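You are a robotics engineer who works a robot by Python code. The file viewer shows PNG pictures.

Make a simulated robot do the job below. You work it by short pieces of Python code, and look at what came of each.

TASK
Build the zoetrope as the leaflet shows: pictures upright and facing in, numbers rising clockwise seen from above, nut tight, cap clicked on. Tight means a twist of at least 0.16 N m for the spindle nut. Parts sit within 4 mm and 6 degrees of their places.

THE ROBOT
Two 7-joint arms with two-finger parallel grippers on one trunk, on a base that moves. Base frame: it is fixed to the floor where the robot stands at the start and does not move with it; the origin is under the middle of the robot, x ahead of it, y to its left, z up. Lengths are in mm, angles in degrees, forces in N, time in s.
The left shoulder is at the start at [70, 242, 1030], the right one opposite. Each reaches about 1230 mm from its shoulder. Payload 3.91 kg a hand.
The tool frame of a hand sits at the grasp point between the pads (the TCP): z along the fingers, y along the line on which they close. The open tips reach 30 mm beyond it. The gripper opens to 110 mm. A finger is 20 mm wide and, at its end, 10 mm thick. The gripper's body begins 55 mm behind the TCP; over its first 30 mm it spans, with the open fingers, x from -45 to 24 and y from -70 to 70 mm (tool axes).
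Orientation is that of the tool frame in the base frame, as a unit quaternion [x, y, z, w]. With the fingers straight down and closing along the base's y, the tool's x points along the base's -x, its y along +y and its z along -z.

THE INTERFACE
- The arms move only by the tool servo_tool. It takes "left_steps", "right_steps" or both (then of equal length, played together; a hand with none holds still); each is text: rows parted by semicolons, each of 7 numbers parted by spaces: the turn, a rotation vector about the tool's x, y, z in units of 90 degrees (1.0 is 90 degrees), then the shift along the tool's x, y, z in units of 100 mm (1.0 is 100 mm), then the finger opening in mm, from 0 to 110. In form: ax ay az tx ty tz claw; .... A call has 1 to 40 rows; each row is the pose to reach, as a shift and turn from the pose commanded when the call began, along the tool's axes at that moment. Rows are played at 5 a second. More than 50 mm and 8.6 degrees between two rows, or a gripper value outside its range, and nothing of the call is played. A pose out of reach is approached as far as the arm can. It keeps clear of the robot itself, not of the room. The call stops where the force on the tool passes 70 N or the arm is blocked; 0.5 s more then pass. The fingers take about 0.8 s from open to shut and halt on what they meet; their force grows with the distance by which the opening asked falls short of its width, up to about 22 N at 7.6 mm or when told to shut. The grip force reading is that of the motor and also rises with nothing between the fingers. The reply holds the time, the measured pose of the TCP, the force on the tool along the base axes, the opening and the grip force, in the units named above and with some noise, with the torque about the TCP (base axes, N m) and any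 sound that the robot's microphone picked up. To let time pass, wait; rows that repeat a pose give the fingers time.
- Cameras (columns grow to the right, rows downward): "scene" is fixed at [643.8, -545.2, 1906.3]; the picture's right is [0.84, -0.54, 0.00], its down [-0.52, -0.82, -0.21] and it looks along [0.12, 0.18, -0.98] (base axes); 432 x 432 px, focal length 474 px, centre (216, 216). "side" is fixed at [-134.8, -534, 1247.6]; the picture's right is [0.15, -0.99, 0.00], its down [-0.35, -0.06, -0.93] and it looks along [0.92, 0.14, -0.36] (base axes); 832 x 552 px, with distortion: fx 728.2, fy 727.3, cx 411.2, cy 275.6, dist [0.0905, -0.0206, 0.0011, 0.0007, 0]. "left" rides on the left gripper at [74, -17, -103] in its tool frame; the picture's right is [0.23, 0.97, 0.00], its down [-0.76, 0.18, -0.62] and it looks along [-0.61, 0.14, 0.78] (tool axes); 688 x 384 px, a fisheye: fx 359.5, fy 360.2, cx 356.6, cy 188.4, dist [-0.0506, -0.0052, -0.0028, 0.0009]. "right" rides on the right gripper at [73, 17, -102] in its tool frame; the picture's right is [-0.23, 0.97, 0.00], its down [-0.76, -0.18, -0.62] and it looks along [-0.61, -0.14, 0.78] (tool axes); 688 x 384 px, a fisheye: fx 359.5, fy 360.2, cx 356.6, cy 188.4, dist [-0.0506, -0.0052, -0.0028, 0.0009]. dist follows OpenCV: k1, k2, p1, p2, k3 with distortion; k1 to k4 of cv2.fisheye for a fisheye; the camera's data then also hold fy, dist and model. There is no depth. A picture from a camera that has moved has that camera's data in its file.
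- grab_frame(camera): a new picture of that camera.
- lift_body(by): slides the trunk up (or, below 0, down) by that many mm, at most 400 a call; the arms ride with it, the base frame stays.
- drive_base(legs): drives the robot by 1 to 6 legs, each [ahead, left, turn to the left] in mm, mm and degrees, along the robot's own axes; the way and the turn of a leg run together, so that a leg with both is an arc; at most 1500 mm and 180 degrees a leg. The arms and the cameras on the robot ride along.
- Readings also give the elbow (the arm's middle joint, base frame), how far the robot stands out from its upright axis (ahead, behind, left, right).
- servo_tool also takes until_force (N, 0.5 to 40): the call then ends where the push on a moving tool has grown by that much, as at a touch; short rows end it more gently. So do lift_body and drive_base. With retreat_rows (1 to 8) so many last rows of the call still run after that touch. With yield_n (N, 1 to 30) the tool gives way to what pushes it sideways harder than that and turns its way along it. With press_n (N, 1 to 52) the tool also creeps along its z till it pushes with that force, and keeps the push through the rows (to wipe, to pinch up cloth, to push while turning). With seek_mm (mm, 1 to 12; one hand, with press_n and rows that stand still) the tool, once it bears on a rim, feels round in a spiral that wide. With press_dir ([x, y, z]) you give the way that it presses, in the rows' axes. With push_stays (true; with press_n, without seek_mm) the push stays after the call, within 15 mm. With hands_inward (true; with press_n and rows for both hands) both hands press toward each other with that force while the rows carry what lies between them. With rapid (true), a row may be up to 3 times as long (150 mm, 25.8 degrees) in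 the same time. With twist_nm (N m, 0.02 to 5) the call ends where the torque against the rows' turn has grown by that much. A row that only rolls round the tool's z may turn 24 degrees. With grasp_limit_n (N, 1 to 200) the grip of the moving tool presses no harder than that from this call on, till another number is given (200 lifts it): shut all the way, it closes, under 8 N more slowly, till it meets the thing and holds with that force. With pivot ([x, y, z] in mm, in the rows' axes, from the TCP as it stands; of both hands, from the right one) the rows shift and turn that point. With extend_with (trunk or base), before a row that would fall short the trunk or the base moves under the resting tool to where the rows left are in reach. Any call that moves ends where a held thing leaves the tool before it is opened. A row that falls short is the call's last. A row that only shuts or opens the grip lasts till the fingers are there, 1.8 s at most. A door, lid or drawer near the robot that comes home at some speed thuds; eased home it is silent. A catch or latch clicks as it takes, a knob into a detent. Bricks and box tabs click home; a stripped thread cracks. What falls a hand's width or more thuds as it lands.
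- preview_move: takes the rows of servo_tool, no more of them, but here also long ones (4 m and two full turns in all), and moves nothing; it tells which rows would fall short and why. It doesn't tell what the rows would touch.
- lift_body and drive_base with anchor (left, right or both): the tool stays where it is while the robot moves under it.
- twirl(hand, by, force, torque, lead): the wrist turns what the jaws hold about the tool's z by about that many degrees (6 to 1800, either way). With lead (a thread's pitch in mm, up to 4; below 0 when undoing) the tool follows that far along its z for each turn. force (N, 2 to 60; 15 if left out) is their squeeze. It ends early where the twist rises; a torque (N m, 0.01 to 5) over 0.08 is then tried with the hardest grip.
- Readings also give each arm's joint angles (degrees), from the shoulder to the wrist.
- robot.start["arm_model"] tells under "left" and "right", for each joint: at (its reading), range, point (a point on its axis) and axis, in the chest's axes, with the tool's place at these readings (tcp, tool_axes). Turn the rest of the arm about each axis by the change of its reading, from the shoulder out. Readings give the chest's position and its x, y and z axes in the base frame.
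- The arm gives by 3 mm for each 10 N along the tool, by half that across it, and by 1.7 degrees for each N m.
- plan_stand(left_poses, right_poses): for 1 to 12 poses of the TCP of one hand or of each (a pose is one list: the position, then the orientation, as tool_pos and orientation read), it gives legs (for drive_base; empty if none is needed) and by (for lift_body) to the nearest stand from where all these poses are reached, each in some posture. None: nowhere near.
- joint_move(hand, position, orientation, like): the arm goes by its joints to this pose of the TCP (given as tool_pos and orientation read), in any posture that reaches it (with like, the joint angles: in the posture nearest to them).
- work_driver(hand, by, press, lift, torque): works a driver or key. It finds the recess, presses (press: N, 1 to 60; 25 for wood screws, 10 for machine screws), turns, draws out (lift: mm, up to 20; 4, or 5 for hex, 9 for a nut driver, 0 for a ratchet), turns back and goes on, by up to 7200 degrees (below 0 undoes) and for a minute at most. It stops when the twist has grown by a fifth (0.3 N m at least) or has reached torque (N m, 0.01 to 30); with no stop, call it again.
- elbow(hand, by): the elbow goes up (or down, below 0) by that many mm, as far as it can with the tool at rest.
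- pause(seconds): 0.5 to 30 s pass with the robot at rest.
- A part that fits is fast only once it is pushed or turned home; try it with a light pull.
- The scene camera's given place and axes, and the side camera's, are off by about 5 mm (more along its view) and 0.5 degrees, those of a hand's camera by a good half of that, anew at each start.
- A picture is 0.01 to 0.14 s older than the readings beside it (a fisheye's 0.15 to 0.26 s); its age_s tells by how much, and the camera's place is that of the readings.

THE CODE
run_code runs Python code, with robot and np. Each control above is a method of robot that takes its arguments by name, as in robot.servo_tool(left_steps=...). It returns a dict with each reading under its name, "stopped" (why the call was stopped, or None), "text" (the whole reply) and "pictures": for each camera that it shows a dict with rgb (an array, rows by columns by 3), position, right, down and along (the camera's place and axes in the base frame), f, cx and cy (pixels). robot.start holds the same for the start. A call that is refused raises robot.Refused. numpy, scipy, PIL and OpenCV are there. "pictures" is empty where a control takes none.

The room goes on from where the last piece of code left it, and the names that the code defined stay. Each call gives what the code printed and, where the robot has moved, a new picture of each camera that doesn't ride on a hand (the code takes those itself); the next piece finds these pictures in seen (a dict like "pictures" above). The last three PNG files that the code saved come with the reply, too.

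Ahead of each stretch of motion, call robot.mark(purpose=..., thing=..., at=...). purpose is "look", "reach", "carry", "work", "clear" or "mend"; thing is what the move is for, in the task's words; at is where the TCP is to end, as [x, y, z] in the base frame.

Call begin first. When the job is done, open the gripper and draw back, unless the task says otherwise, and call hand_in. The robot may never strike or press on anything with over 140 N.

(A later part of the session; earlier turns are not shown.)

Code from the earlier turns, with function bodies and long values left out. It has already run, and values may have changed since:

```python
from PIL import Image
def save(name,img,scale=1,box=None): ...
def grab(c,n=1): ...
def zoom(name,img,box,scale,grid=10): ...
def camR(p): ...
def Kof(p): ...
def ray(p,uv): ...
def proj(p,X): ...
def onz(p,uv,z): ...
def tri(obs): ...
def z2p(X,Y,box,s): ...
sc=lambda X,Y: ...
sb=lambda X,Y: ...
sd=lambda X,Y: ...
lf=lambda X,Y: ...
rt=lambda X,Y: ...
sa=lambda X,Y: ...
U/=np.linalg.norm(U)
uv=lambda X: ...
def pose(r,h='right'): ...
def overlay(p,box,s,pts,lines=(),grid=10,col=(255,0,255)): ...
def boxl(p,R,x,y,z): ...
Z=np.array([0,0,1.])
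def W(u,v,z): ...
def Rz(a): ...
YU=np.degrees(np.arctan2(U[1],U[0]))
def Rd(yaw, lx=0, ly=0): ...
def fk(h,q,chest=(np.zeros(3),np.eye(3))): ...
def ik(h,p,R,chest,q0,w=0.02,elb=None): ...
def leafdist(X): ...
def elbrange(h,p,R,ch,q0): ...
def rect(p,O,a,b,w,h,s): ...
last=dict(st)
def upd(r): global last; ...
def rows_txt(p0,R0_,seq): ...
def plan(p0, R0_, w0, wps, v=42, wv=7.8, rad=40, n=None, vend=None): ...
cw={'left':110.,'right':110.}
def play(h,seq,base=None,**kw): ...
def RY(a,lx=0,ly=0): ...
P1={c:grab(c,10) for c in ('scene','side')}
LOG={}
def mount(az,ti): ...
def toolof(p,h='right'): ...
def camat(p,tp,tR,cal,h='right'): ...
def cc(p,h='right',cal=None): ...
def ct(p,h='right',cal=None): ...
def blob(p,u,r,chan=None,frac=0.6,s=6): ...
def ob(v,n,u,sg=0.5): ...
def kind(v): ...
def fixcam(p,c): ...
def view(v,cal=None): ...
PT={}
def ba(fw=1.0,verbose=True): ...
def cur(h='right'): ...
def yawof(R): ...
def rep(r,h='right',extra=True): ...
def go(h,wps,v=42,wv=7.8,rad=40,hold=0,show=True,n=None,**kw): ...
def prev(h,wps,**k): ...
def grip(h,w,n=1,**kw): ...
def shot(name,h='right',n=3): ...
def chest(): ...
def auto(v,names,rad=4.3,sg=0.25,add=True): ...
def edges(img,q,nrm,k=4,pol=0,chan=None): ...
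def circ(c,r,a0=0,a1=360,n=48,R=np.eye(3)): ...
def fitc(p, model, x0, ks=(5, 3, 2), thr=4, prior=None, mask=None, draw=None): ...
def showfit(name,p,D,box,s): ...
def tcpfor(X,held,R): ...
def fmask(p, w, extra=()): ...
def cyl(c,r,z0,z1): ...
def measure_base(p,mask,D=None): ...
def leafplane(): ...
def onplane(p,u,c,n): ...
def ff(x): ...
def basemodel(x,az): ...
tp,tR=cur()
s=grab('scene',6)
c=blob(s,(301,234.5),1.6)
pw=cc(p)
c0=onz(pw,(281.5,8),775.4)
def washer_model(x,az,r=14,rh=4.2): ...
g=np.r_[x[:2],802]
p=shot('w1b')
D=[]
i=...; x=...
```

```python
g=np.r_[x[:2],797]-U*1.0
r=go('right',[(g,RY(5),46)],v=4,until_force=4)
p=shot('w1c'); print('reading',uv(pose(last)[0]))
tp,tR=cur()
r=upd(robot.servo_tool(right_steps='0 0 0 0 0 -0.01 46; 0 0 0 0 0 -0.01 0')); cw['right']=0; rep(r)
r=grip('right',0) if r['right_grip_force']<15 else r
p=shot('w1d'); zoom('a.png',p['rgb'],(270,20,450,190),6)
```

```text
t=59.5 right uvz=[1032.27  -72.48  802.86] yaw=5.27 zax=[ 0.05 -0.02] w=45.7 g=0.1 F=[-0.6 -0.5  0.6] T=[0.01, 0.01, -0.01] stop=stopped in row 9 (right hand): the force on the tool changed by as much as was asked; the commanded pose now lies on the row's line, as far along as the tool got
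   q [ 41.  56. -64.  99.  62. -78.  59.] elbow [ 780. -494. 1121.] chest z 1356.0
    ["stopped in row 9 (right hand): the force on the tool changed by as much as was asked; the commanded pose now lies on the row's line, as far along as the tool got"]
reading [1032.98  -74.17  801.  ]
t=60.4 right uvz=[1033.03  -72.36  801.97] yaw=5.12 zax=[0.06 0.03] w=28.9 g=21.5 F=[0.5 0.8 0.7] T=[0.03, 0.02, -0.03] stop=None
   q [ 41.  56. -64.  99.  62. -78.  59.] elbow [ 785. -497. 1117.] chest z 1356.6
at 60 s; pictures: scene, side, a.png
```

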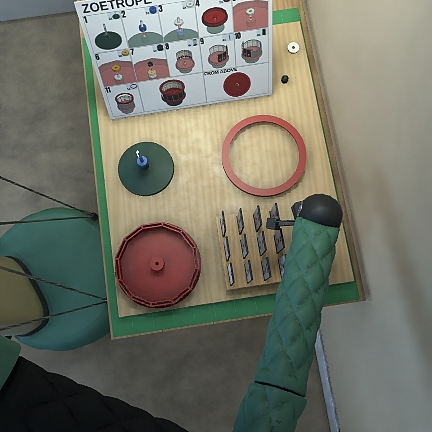

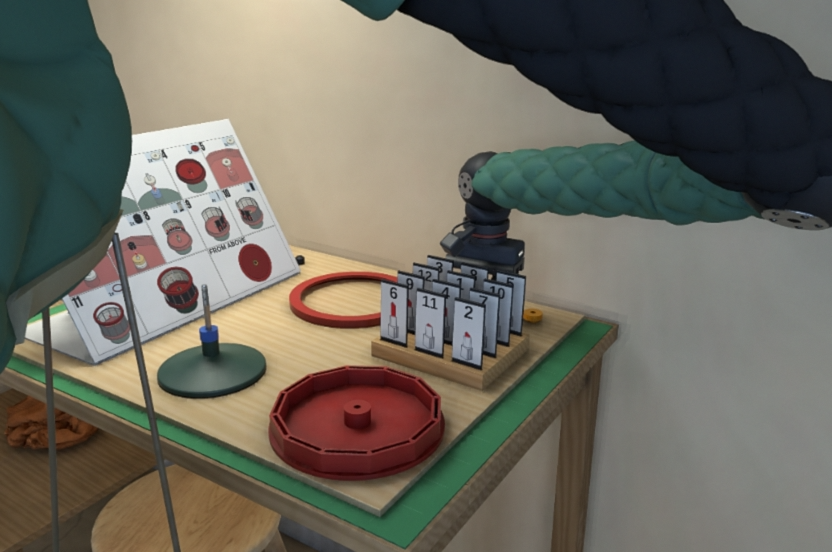

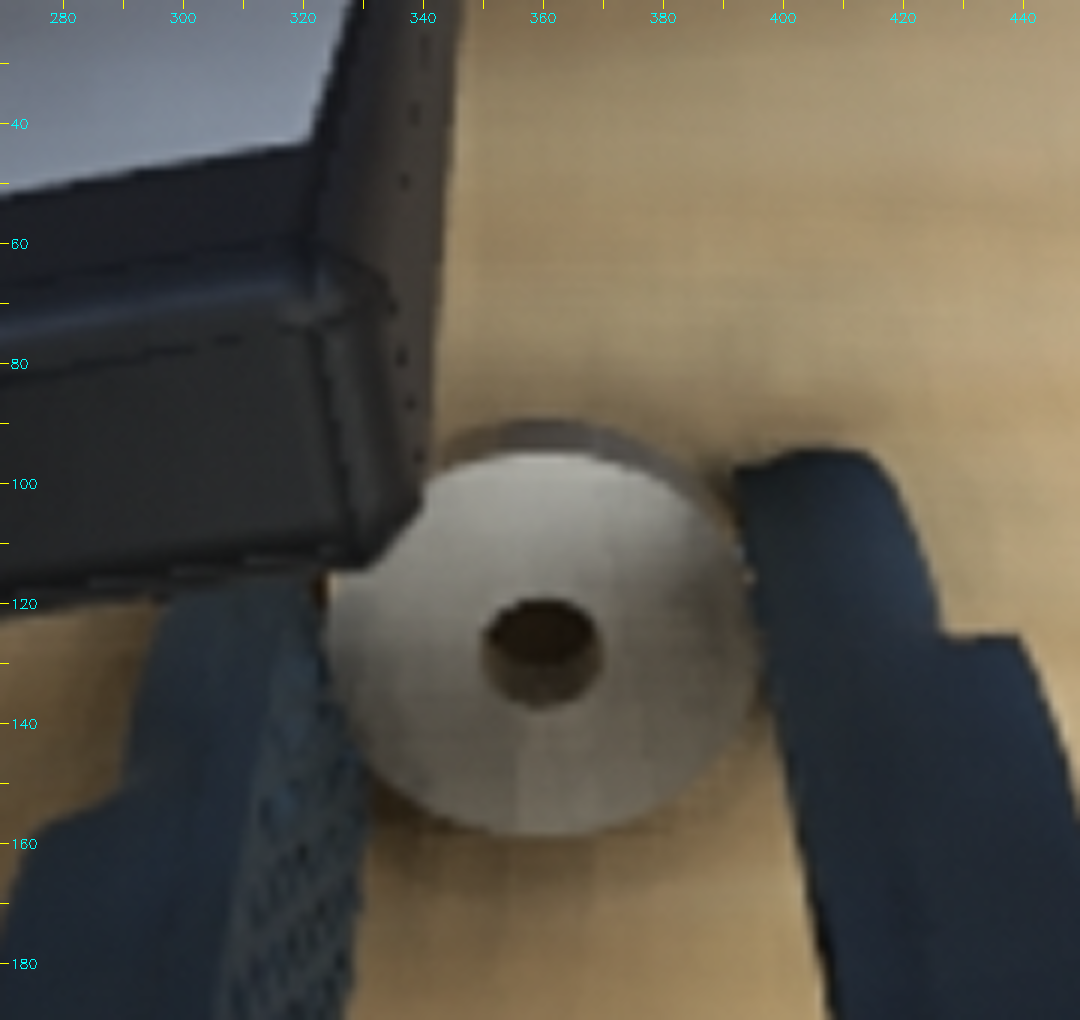

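```python
p=LOG['w1d']; pt=ct(p); c0=onz(pt,(360,128),25)
def wm(x,r=15,rh=4.2): return [circ(x[:3],r,-10,65),circ(x[:3],r,125,245),circ(x[:3],rh)]
x,i=fitc(pt,wm,c0,ks=(4,2,2),thr=2); print(x,i)
held=x+[0,0,6]
SP=W(683.1,151.7,896)
R=RY(5); tg=tcpfor(SP+Z*5,held,R); tp,tR=cur()
robot.mark(purpose='carry',thing='first white washer onto the spindle',at=[tg[0],tg[1],865])
r=go('right',[(np.r_[tp[:2],955],R,0),(np.r_[tg[:2],955],R,0),(tg,R,0)],rad=45,hold=3)
p=shot('t1'); D=[]
x,i=fitc(ct(p),lambda x:washer_model(x,10,15,4.2),x,ks=(3,2,2),thr=2,draw=D,mask=fmask(p,32)); print('washer',x,i); held=x+[0,0,6]
m=fmask(p,29,[cyl(held,17,23,33)])
def basemodel2(x,az): return [circ(x,70,az-150,az+150,150)+(1,),circ(x+[0,0,56.4],12,az+30,az+330,60)]
x,i=fitc(cc(p),lambda x:basemodel2(x,YU),W(683,151.5,777.8),ks=(5,2,2),thr=2,mask=m,draw=D); tp,tR=toolof(p); hw=tp+tR@held; print('base',uv(x),i,'held',uv(hw))
bx=x
showfit('a.png',p,D,(250,0,460,180),6)
```

```text
[ 0.81 -0.02 25.52] (140, 144, 0.1)
t=65.0 right uvz=[683.   150.09 932.18] yaw=5.24 zax=[ 0.05 -0.13] w=28.9 g=22.4 F=[ 0.3  0.9 -0.2] T=[0.02, 0.02, 0.0] stop=None
   q [  46.   36.  -76.  132.   54. -102.  106.] elbow [ 824. -325. 1044.] chest z 1355.9
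washer [ 0.57 -0.08 25.96] (120, 144, 0.11)
base [682.34 149.74 776.77] (128, 210, 0.21) held [682.47 149.88 900.23]
at 65 s; pictures: scene, side, a.png
```

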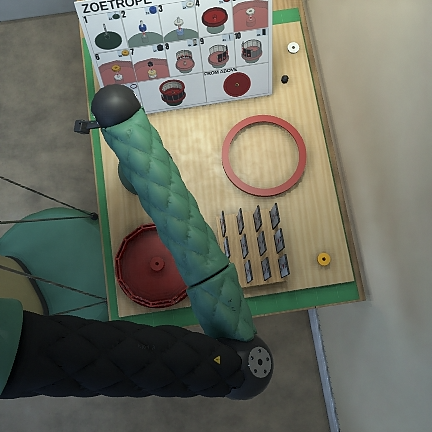

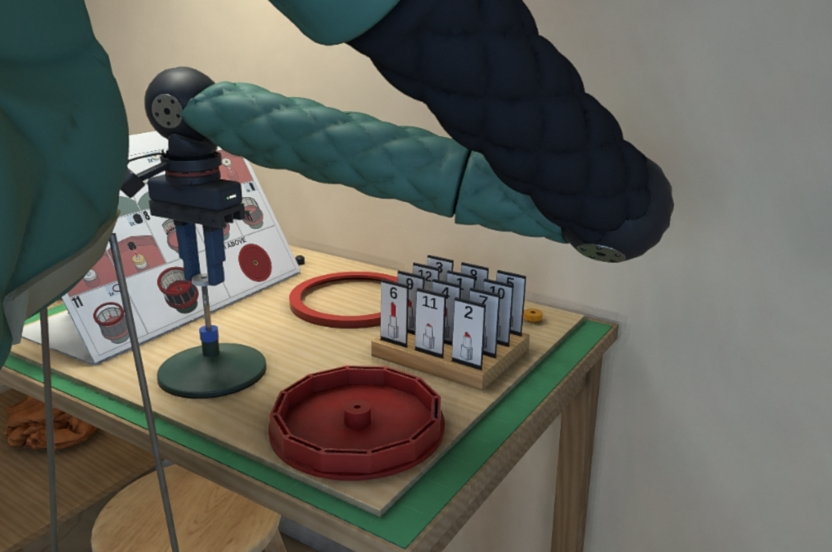

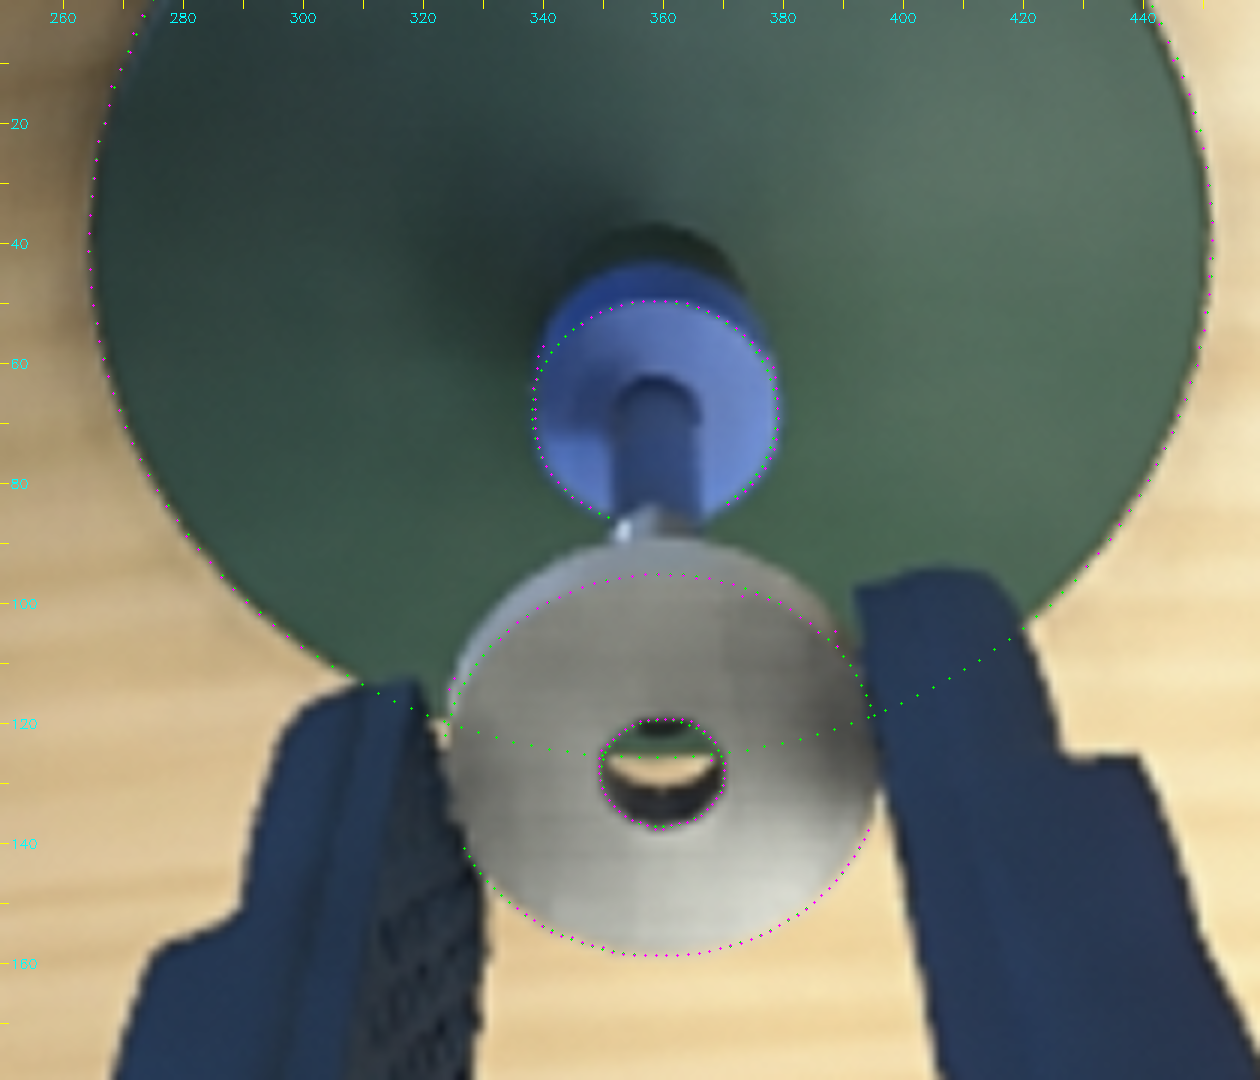

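```python
tp,tR=cur(); off=W(0.15,0.1,0)
r=go('right',[(tp+off-Z*1,tR,0),(tp+off-Z*71,tR,0)],v=4,rad=0.5,until_force=8,yield_n=2,hold=1)
p=shot('t2'); D=[]
x,i=fitc(cc(p),lambda x:[circ(x,70,YU-150,YU+150,150)+(1,)],bx,ks=(6,2,2),mask=m,draw=D); tp,tR=toolof(p); hw=tp+tR@held; print('base',uv(x),i,'held',uv(hw),'height over rim',hw[2]-x[2])
showfit('a.png',p,D,(220,0,500,240),4)
```

```text
t=67.7 right uvz=[684.01 150.47 901.63] yaw=5.28 zax=[-0.08 -0.19] w=28.9 g=21.8 F=[-4.2 -0.4  1.6] T=[0.04, 0.08, 0.0] stop=stopped in row 12 (right hand): the force on the tool changed by as much as was asked; the commanded pose now lies on the row's line, as far along as the tool got
   q [  44.   36.  -77.  130.   51. -100.  104.] elbow [ 815. -329. 1032.] chest z 1355.6
    ["stopped in row 12 (right hand): the force on the tool changed by as much as was asked; the commanded pose now lies on the row's line, as far along as the tool got"]
base [682.81 149.93 778.4 ] (71, 150, 0.1) held [683.4  150.24 869.67] height over rim 91.27085202383523
at 68 s; pictures: scene, side, a.png
```

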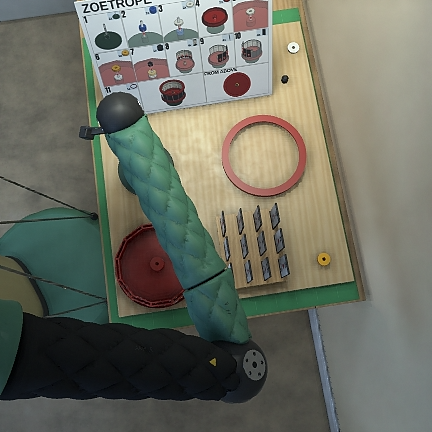

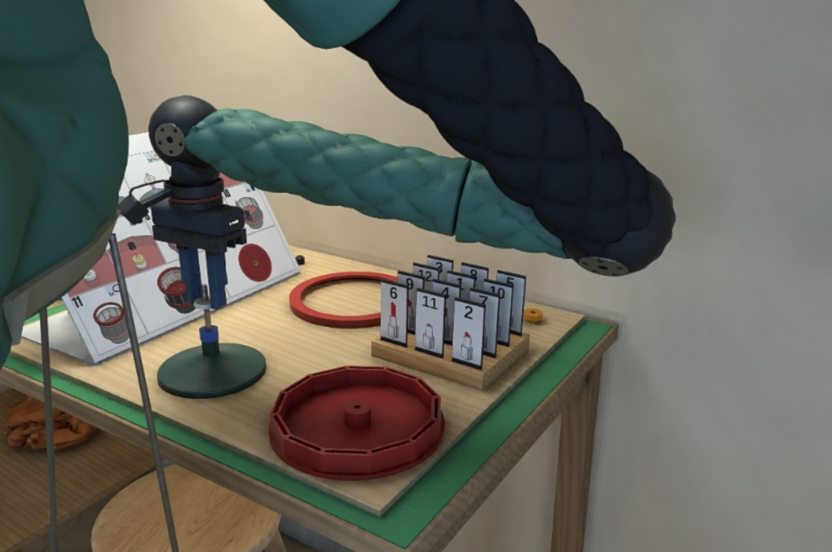

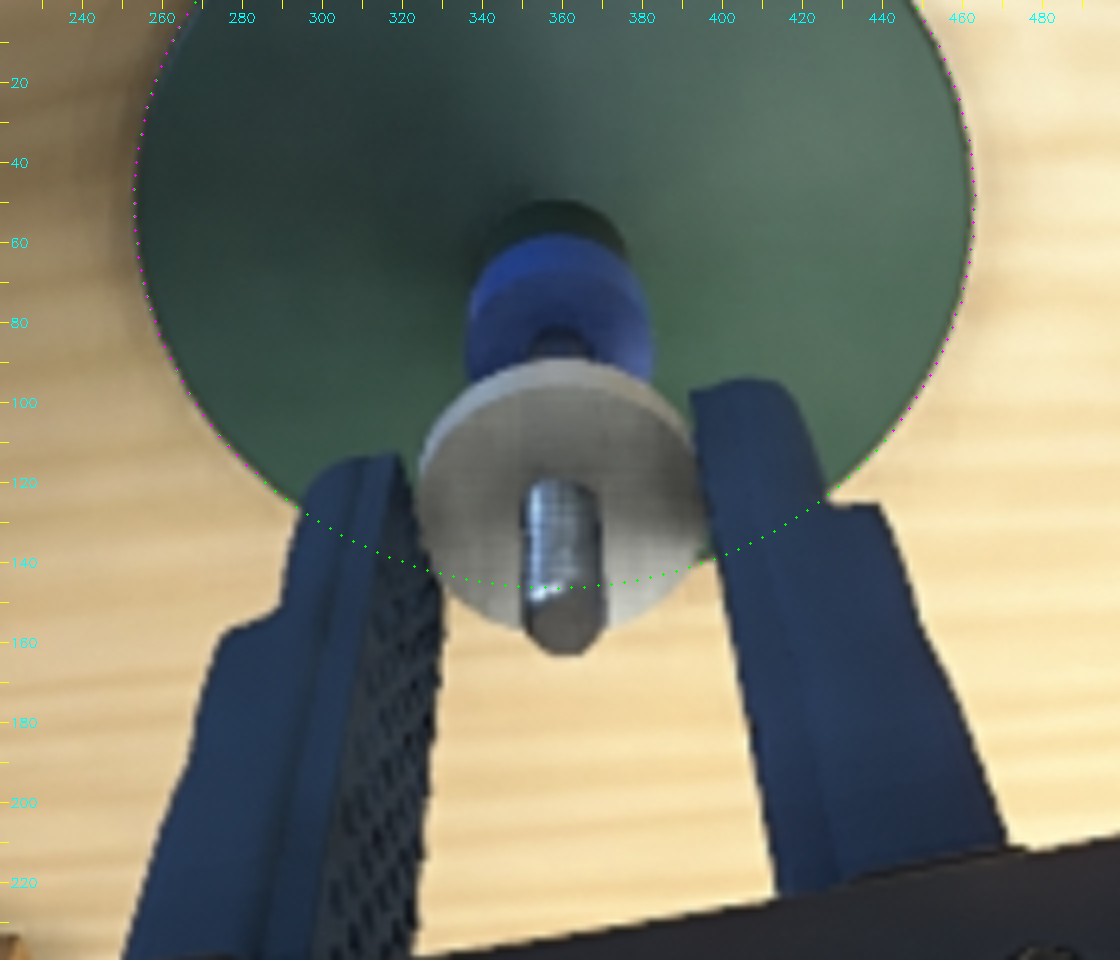

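```python
tp,tR=cur(); off=W(-0.8,-0.15,0)
r=go('right',[(tp+off+Z*0.5,tR,0),(tp+off-Z*39,tR,0)],v=4,rad=0.5,until_force=9,yield_n=2,hold=1)
p=shot('t3'); D=[]
x,i=fitc(cc(p),lambda x:[circ(x,70,YU-150,YU+150,150)+(1,)],bx,ks=(6,2,2),mask=m,draw=D); tp,tR=toolof(p); hw=tp+tR@held; print('base',uv(x),i,'held',uv(hw),'height over rim',hw[2]-x[2])
showfit('a.png',p,D,(220,0,500,240),3)
```

```text
t=70.8 right uvz=[683.1  151.44 866.32] yaw=5.21 zax=[-0.01 -0.2 ] w=28.9 g=21.8 F=[-2.1 -0.7  2.2] T=[0.01, 0.09, 0.03] stop=stopped in row 13 (right hand): the force on the tool changed by as much as was asked; the commanded pose now lies on the row's line, as far along as the tool got
   q [ 42.  36. -78. 127.  48. -97. 102.] elbow [ 803. -338. 1020.] chest z 1355.7
    ["stopped in row 13 (right hand): the force on the tool changed by as much as was asked; the commanded pose now lies on the row's line, as far along as the tool got"]
base [682.38 150.8  777.32] (87, 150, 0.11) held [682.53 151.2  834.36] height over rim 57.041080884477424
at 71 s; pictures: scene, side, a.png
```

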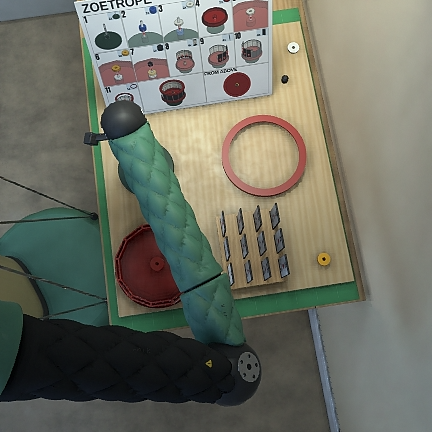

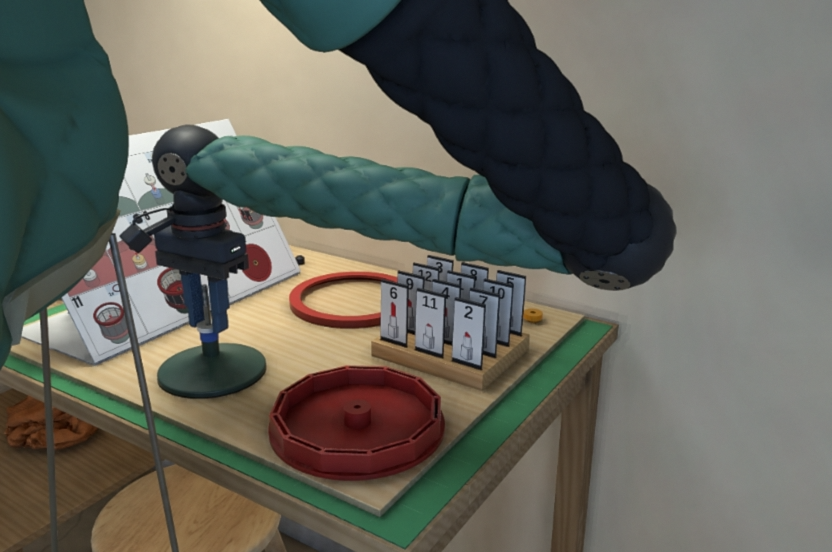

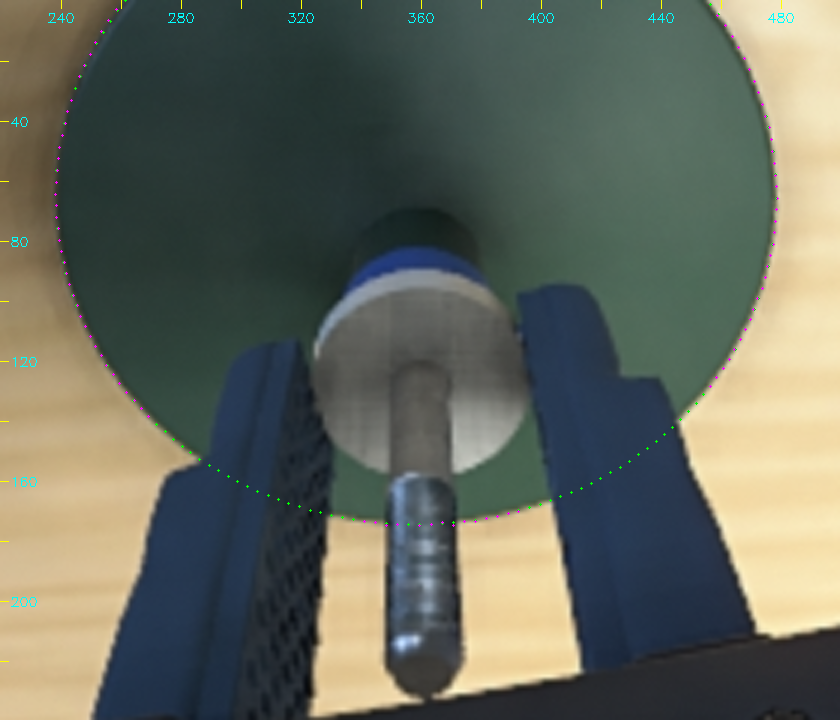

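```python
tp,tR=cur()
robot.mark(purpose='clear',thing='first white washer',at=list(tp+Z*80))
r=grip('right',50)
g=PT['hub'].copy(); g[2]=811
robot.mark(purpose='reach',thing='drum (by its hub)',at=list(g))
wps=[(np.r_[tp[:2],960],RY(5),50),(np.r_[g[:2],900],RY(5),50),(g+Z*35,RY(5),50)]
prev('right',wps+[(g,RY(5),50)],rad=25)
r=go('right',wps,rad=25,hold=2)
p=shot('d1'); zoom('a.png',p['rgb'],(0,0,688,384),2,20)
zoom('b.png',grab('side',6)['rgb'],(170,270,250,400),7,10)
```

```text
t=71.3 right uvz=[684.56 151.68 866.17] yaw=5.17 zax=[ 0.02 -0.2 ] w=49.5 g=0.1 F=[ 0.2 -0.9  0.6] T=[0.01, -0.03, 0.0] stop=None
12 every row is in reach
t=74.9 right uvz=[681.84 -89.2  843.66] yaw=5.28 zax=[-0.14  0.35] w=49.5 g=0.1 F=[ 0.4 -0.1 -0.3] T=[0.0, 0.02, -0.01] stop=None
   q [ 31.  67. -77. 139.  43. -80.  93.] elbow [ 718. -581. 1149.] chest z 1356.5
at 75 s; pictures: scene, side, a.png, b.png
```

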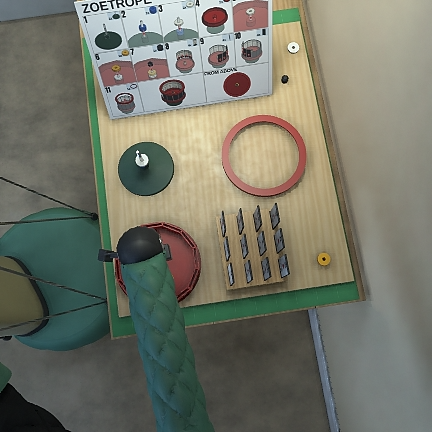

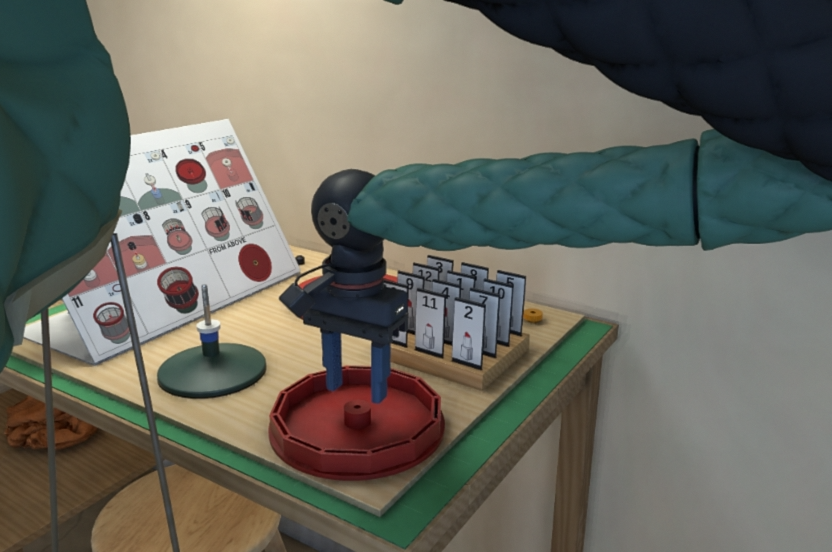

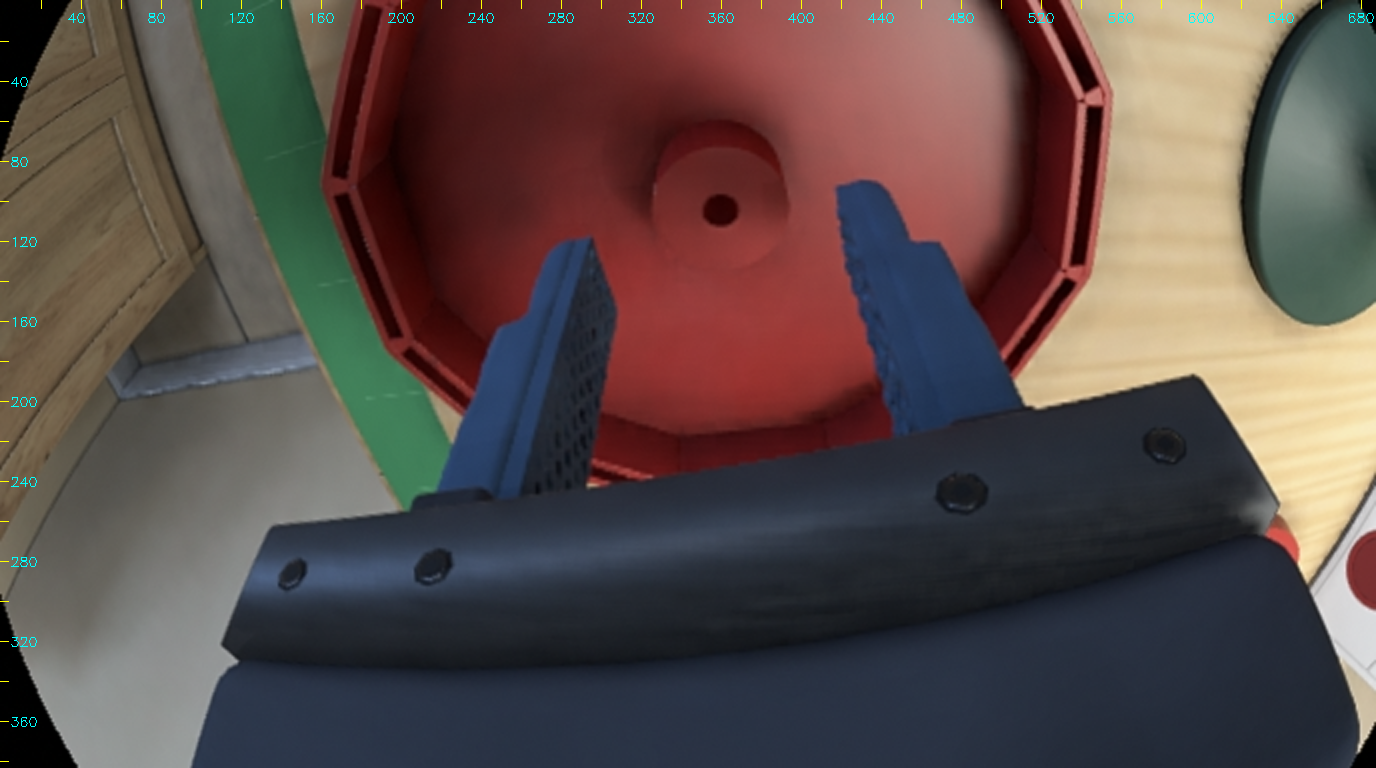

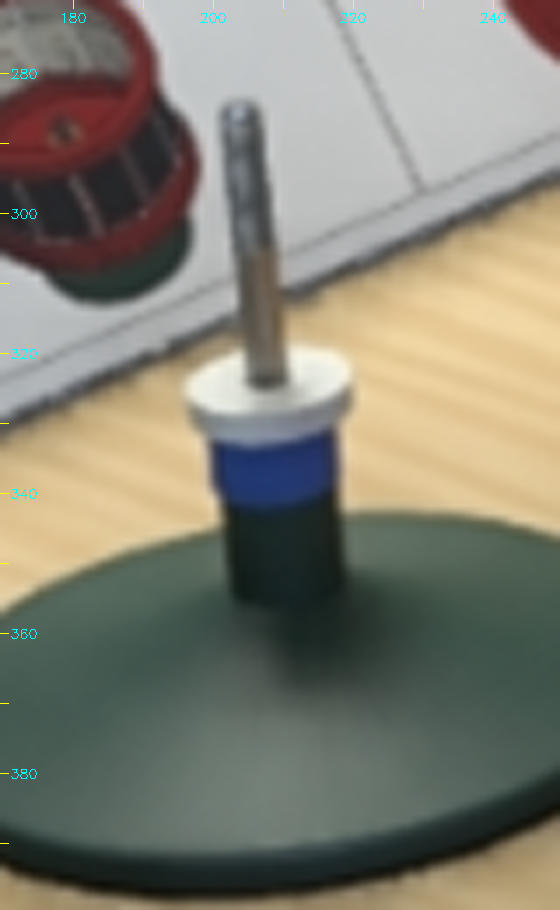

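```python
p=LOG['d1']; pw=cc(p); D=[]
c0=onz(pw,(360,105),797.5)
x,i=fitc(pw,lambda x:[circ([x[0],x[1],797.5],x[2],YU+110,YU+250),circ([x[0],x[1],797.5],x[2],YU-100,YU-60,12),circ([x[0],x[1],797.5],x[2],YU+50,YU+80,12),circ([x[0],x[1],797.5],x[3]),circ([x[0],x[1],797.5-x[4]],x[2],YU+110,YU+230)],[c0[0],c0[1],15,4.2,20],ks=(4,2,2),thr=1.5,draw=D); print(uv(np.r_[x[:2],797.5]),x[2:],i)
hubc=np.r_[x[:2],797.5]
for q in [(1088,96),(1072,273),(340,186),(398,348)]:
    X=onz(pw,z2p(*q,(0,0),2),801); d=X-hubc; print(np.hypot(*d[:2]),np.degrees(np.arctan2(d[1],d[0]))-YU)
def seg(a,b,out,n,pol=0):
    t=(b-a)/np.linalg.norm(b-a); return (a+(b-a)*np.linspace(0,1,n)[:,None],np.tile(t,(n,1)),np.tile(out,(n,1)),pol)
def slots(c,th,a,L,t,ks=range(12),n=7):
    M=[]
    for k in ks:
        an=np.radians(th+30*k); e=np.array([np.cos(an),np.sin(an),0]); s=np.array([-e[1],e[0],0]); o=c+e*a
        for sg in(-1,1):
            M.append(seg(o+sg*e*t/2-s*(L/2-4),o+sg*e*t/2+s*(L/2-4),sg*e,n,1))
            M.append(seg(o+sg*s*L/2-e*0.5,o+sg*s*L/2+e*0.5,sg*s,2,1))
    return M
zoom('a.png',p['rgb'],(460,0,580,200),6)
zoom('b.png',p['rgb'],(150,0,270,220),5)
```

```text
[680.01 -88.64 797.5 ] [15.72  4.06 19.79] (161, 168, 0.15)
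91.25374279836694 105.38570395897337
91.67051255610191 74.8033540342618
92.29330477403849 -106.0842349959773
93.61192871733182 -75.72180896165301
at 75 s; pictures: a.png, b.png
```

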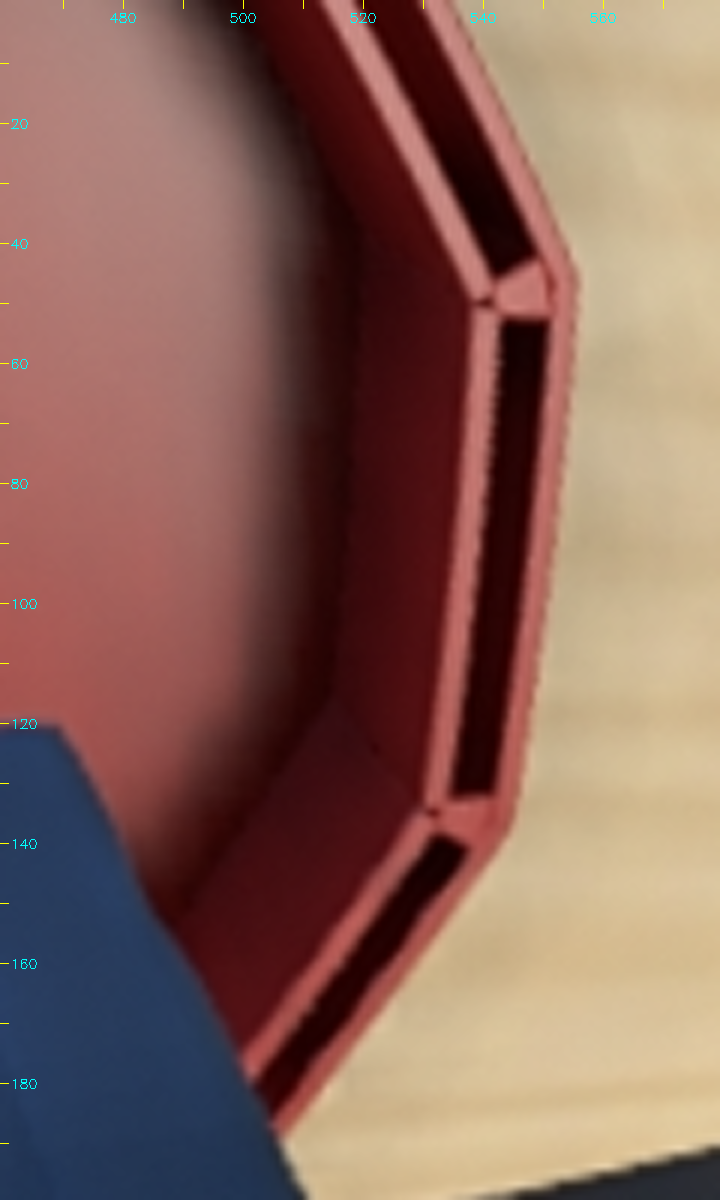

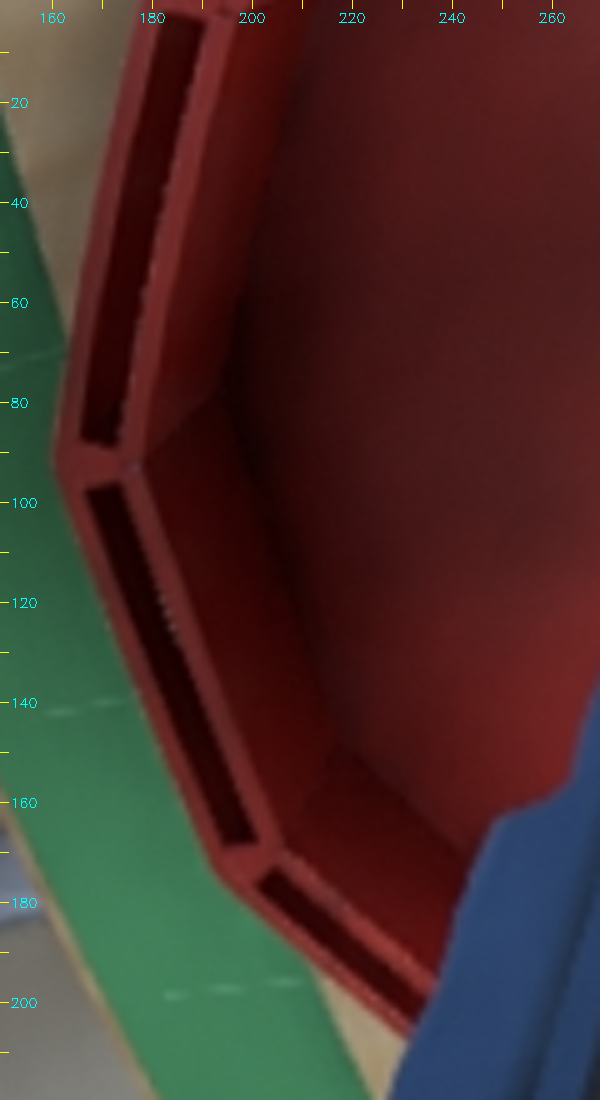

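```python
tp,tR=cur(); g=W(681.3,-88.7,808.6)
r=go('right',[(g,RY(5),50)],v=14)
r=grip('right',0)
p=shot('d2'); pt=ct(p); D=[]; m=fmask(p,33)
c0=onz(pt,blob(p,proj(pt,[0,0,14]),10),14); print(c0)
def hubm(x): return [circ(x[:3],16,-60,75),circ(x[:3],16,130,240),circ(x[:3],x[3]),circ(x[:3]+[0,0,x[4]],16,-40,60)]
x,i=fitc(pt,hubm,[*c0,4.2,20],ks=(4,2,2),thr=1.5,draw=D); print('hub',x,i); hx=x
y,i=fitc(pt,lambda y:slots(np.array([y[0],y[1],y[2]]),y[3],y[4],y[5],y[6]),[x[0],x[1],x[2]-2,5.3,89.5,44,5],ks=(4,3,2,2),thr=3,mask=m,draw=D,prior=lambda y:[(y[0]-x[0])*10]); print('slots',y,i)
showfit('a.png',p,D,(100,0,620,280),3)
```

```text
t=76.2 right uvz=[680.66 -89.23 810.1 ] yaw=4.80 zax=[ 0.18 -0.31] w=49.5 g=0.1 F=[-0.8 -0.7 -1. ] T=[0.0, 0.0, -0.01] stop=None
   q [ 30.  65. -79. 136.  40. -78.  93.] elbow [ 716. -572. 1133.] chest z 1357.4
t=77.2 right uvz=[681.  -89.7 810.4] yaw=4.76 zax=[ 0.12 -0.23] w=31.6 g=21.8 F=[0.7 0.6 0.3] T=[0.23, 0.11, 0.07] stop=None
[-0.34 -0.18 14.  ]
hub [ 0.03 -0.05 13.15  4.19 19.91] (188, 192, 0.16)
slots [ 0.03  0.34 11.21  5.51 92.07 44.77  4.84] (82, 216, 0.2)
at 77 s; pictures: scene, side, a.png
```

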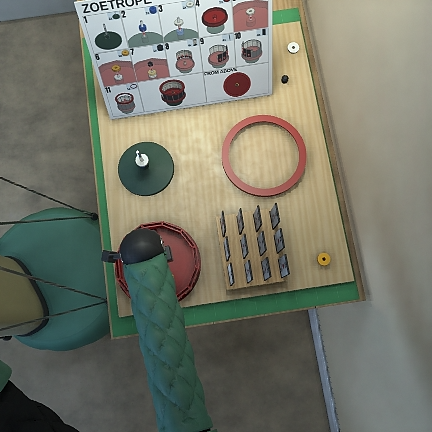

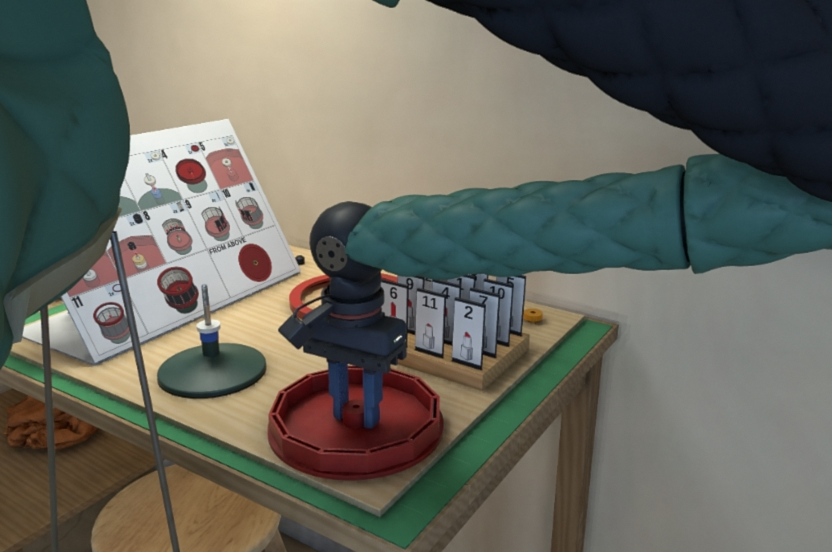

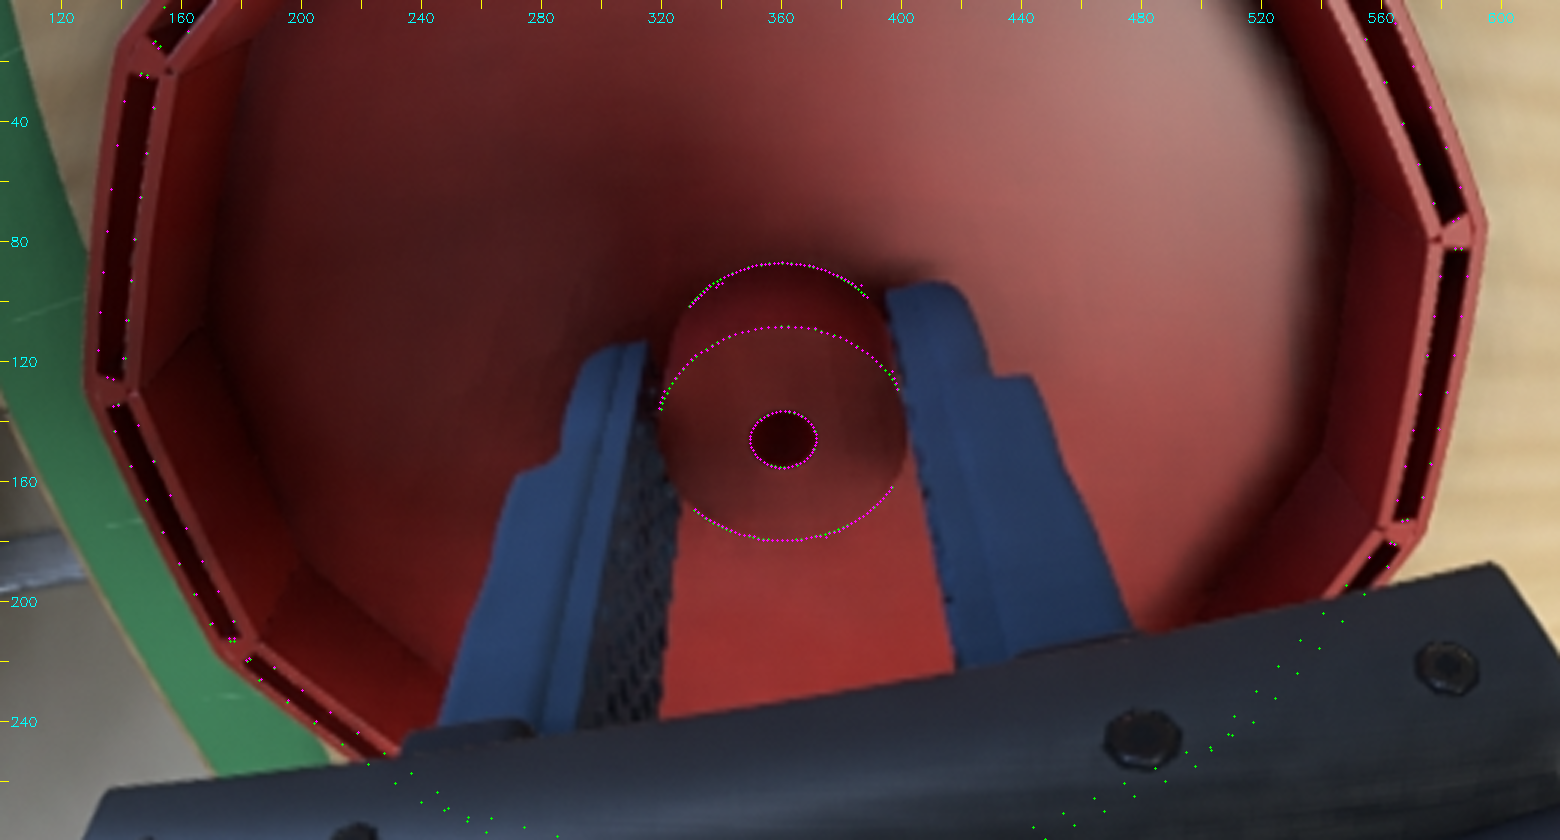

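```python
held=np.array([0.03,-0.05,38.3]); DR=dict(a=92.07,L=44.8,t=4.85)
R=cur()[1]; R=RY(4.8)@(RY(4.8).T@R)   # keep the tilt at which the drum lay flat
SP=W(682.8,151.4,896)
tg=tcpfor(SP+Z*4.5,held,R); tp,tR=cur()
robot.mark(purpose='carry',thing='drum onto the spindle',at=[tg[0],tg[1],879])
r=go('right',[(np.r_[tp[:2],958],R,0),(np.r_[tg[:2],958],R,0),(tg,R,0)],v=32,rad=45,hold=3)
p=shot('d3'); 
Image.fromarray(np.vstack([zoom(None,p['rgb'],(0,0,688,300),2,20),zoom(None,LOG['t1']['rgb'],(0,0,688,300),2,20)])).save('a.png')
LOG['d3side']=grab('side',8); LOG['d3scene']=grab('scene',8)
zoom('b.png',LOG['d3side']['rgb'],(110,200,300,380),6,10)
```

```text
t=78.6 right uvz=[681.91 -89.1  908.22] yaw=4.73 zax=[ 0.02 -0.44] w=31.6 g=21.6 F=[ 0.1 -0.5 -2.1] T=[-0.02, -0.04, -0.01] stop=None
   q [ 34.  68. -74. 144.  49. -85.  94.] elbow [ 732. -585. 1171.] chest z 1357.3
    ['right hand out of reach, approached as far as the arm can: row 5 (row 5: joint 4 at its end (1 is at the shoulder); short by 21.0 mm and 0.0 degrees)']
at 79 s; pictures: scene, side, a.png, b.png
```

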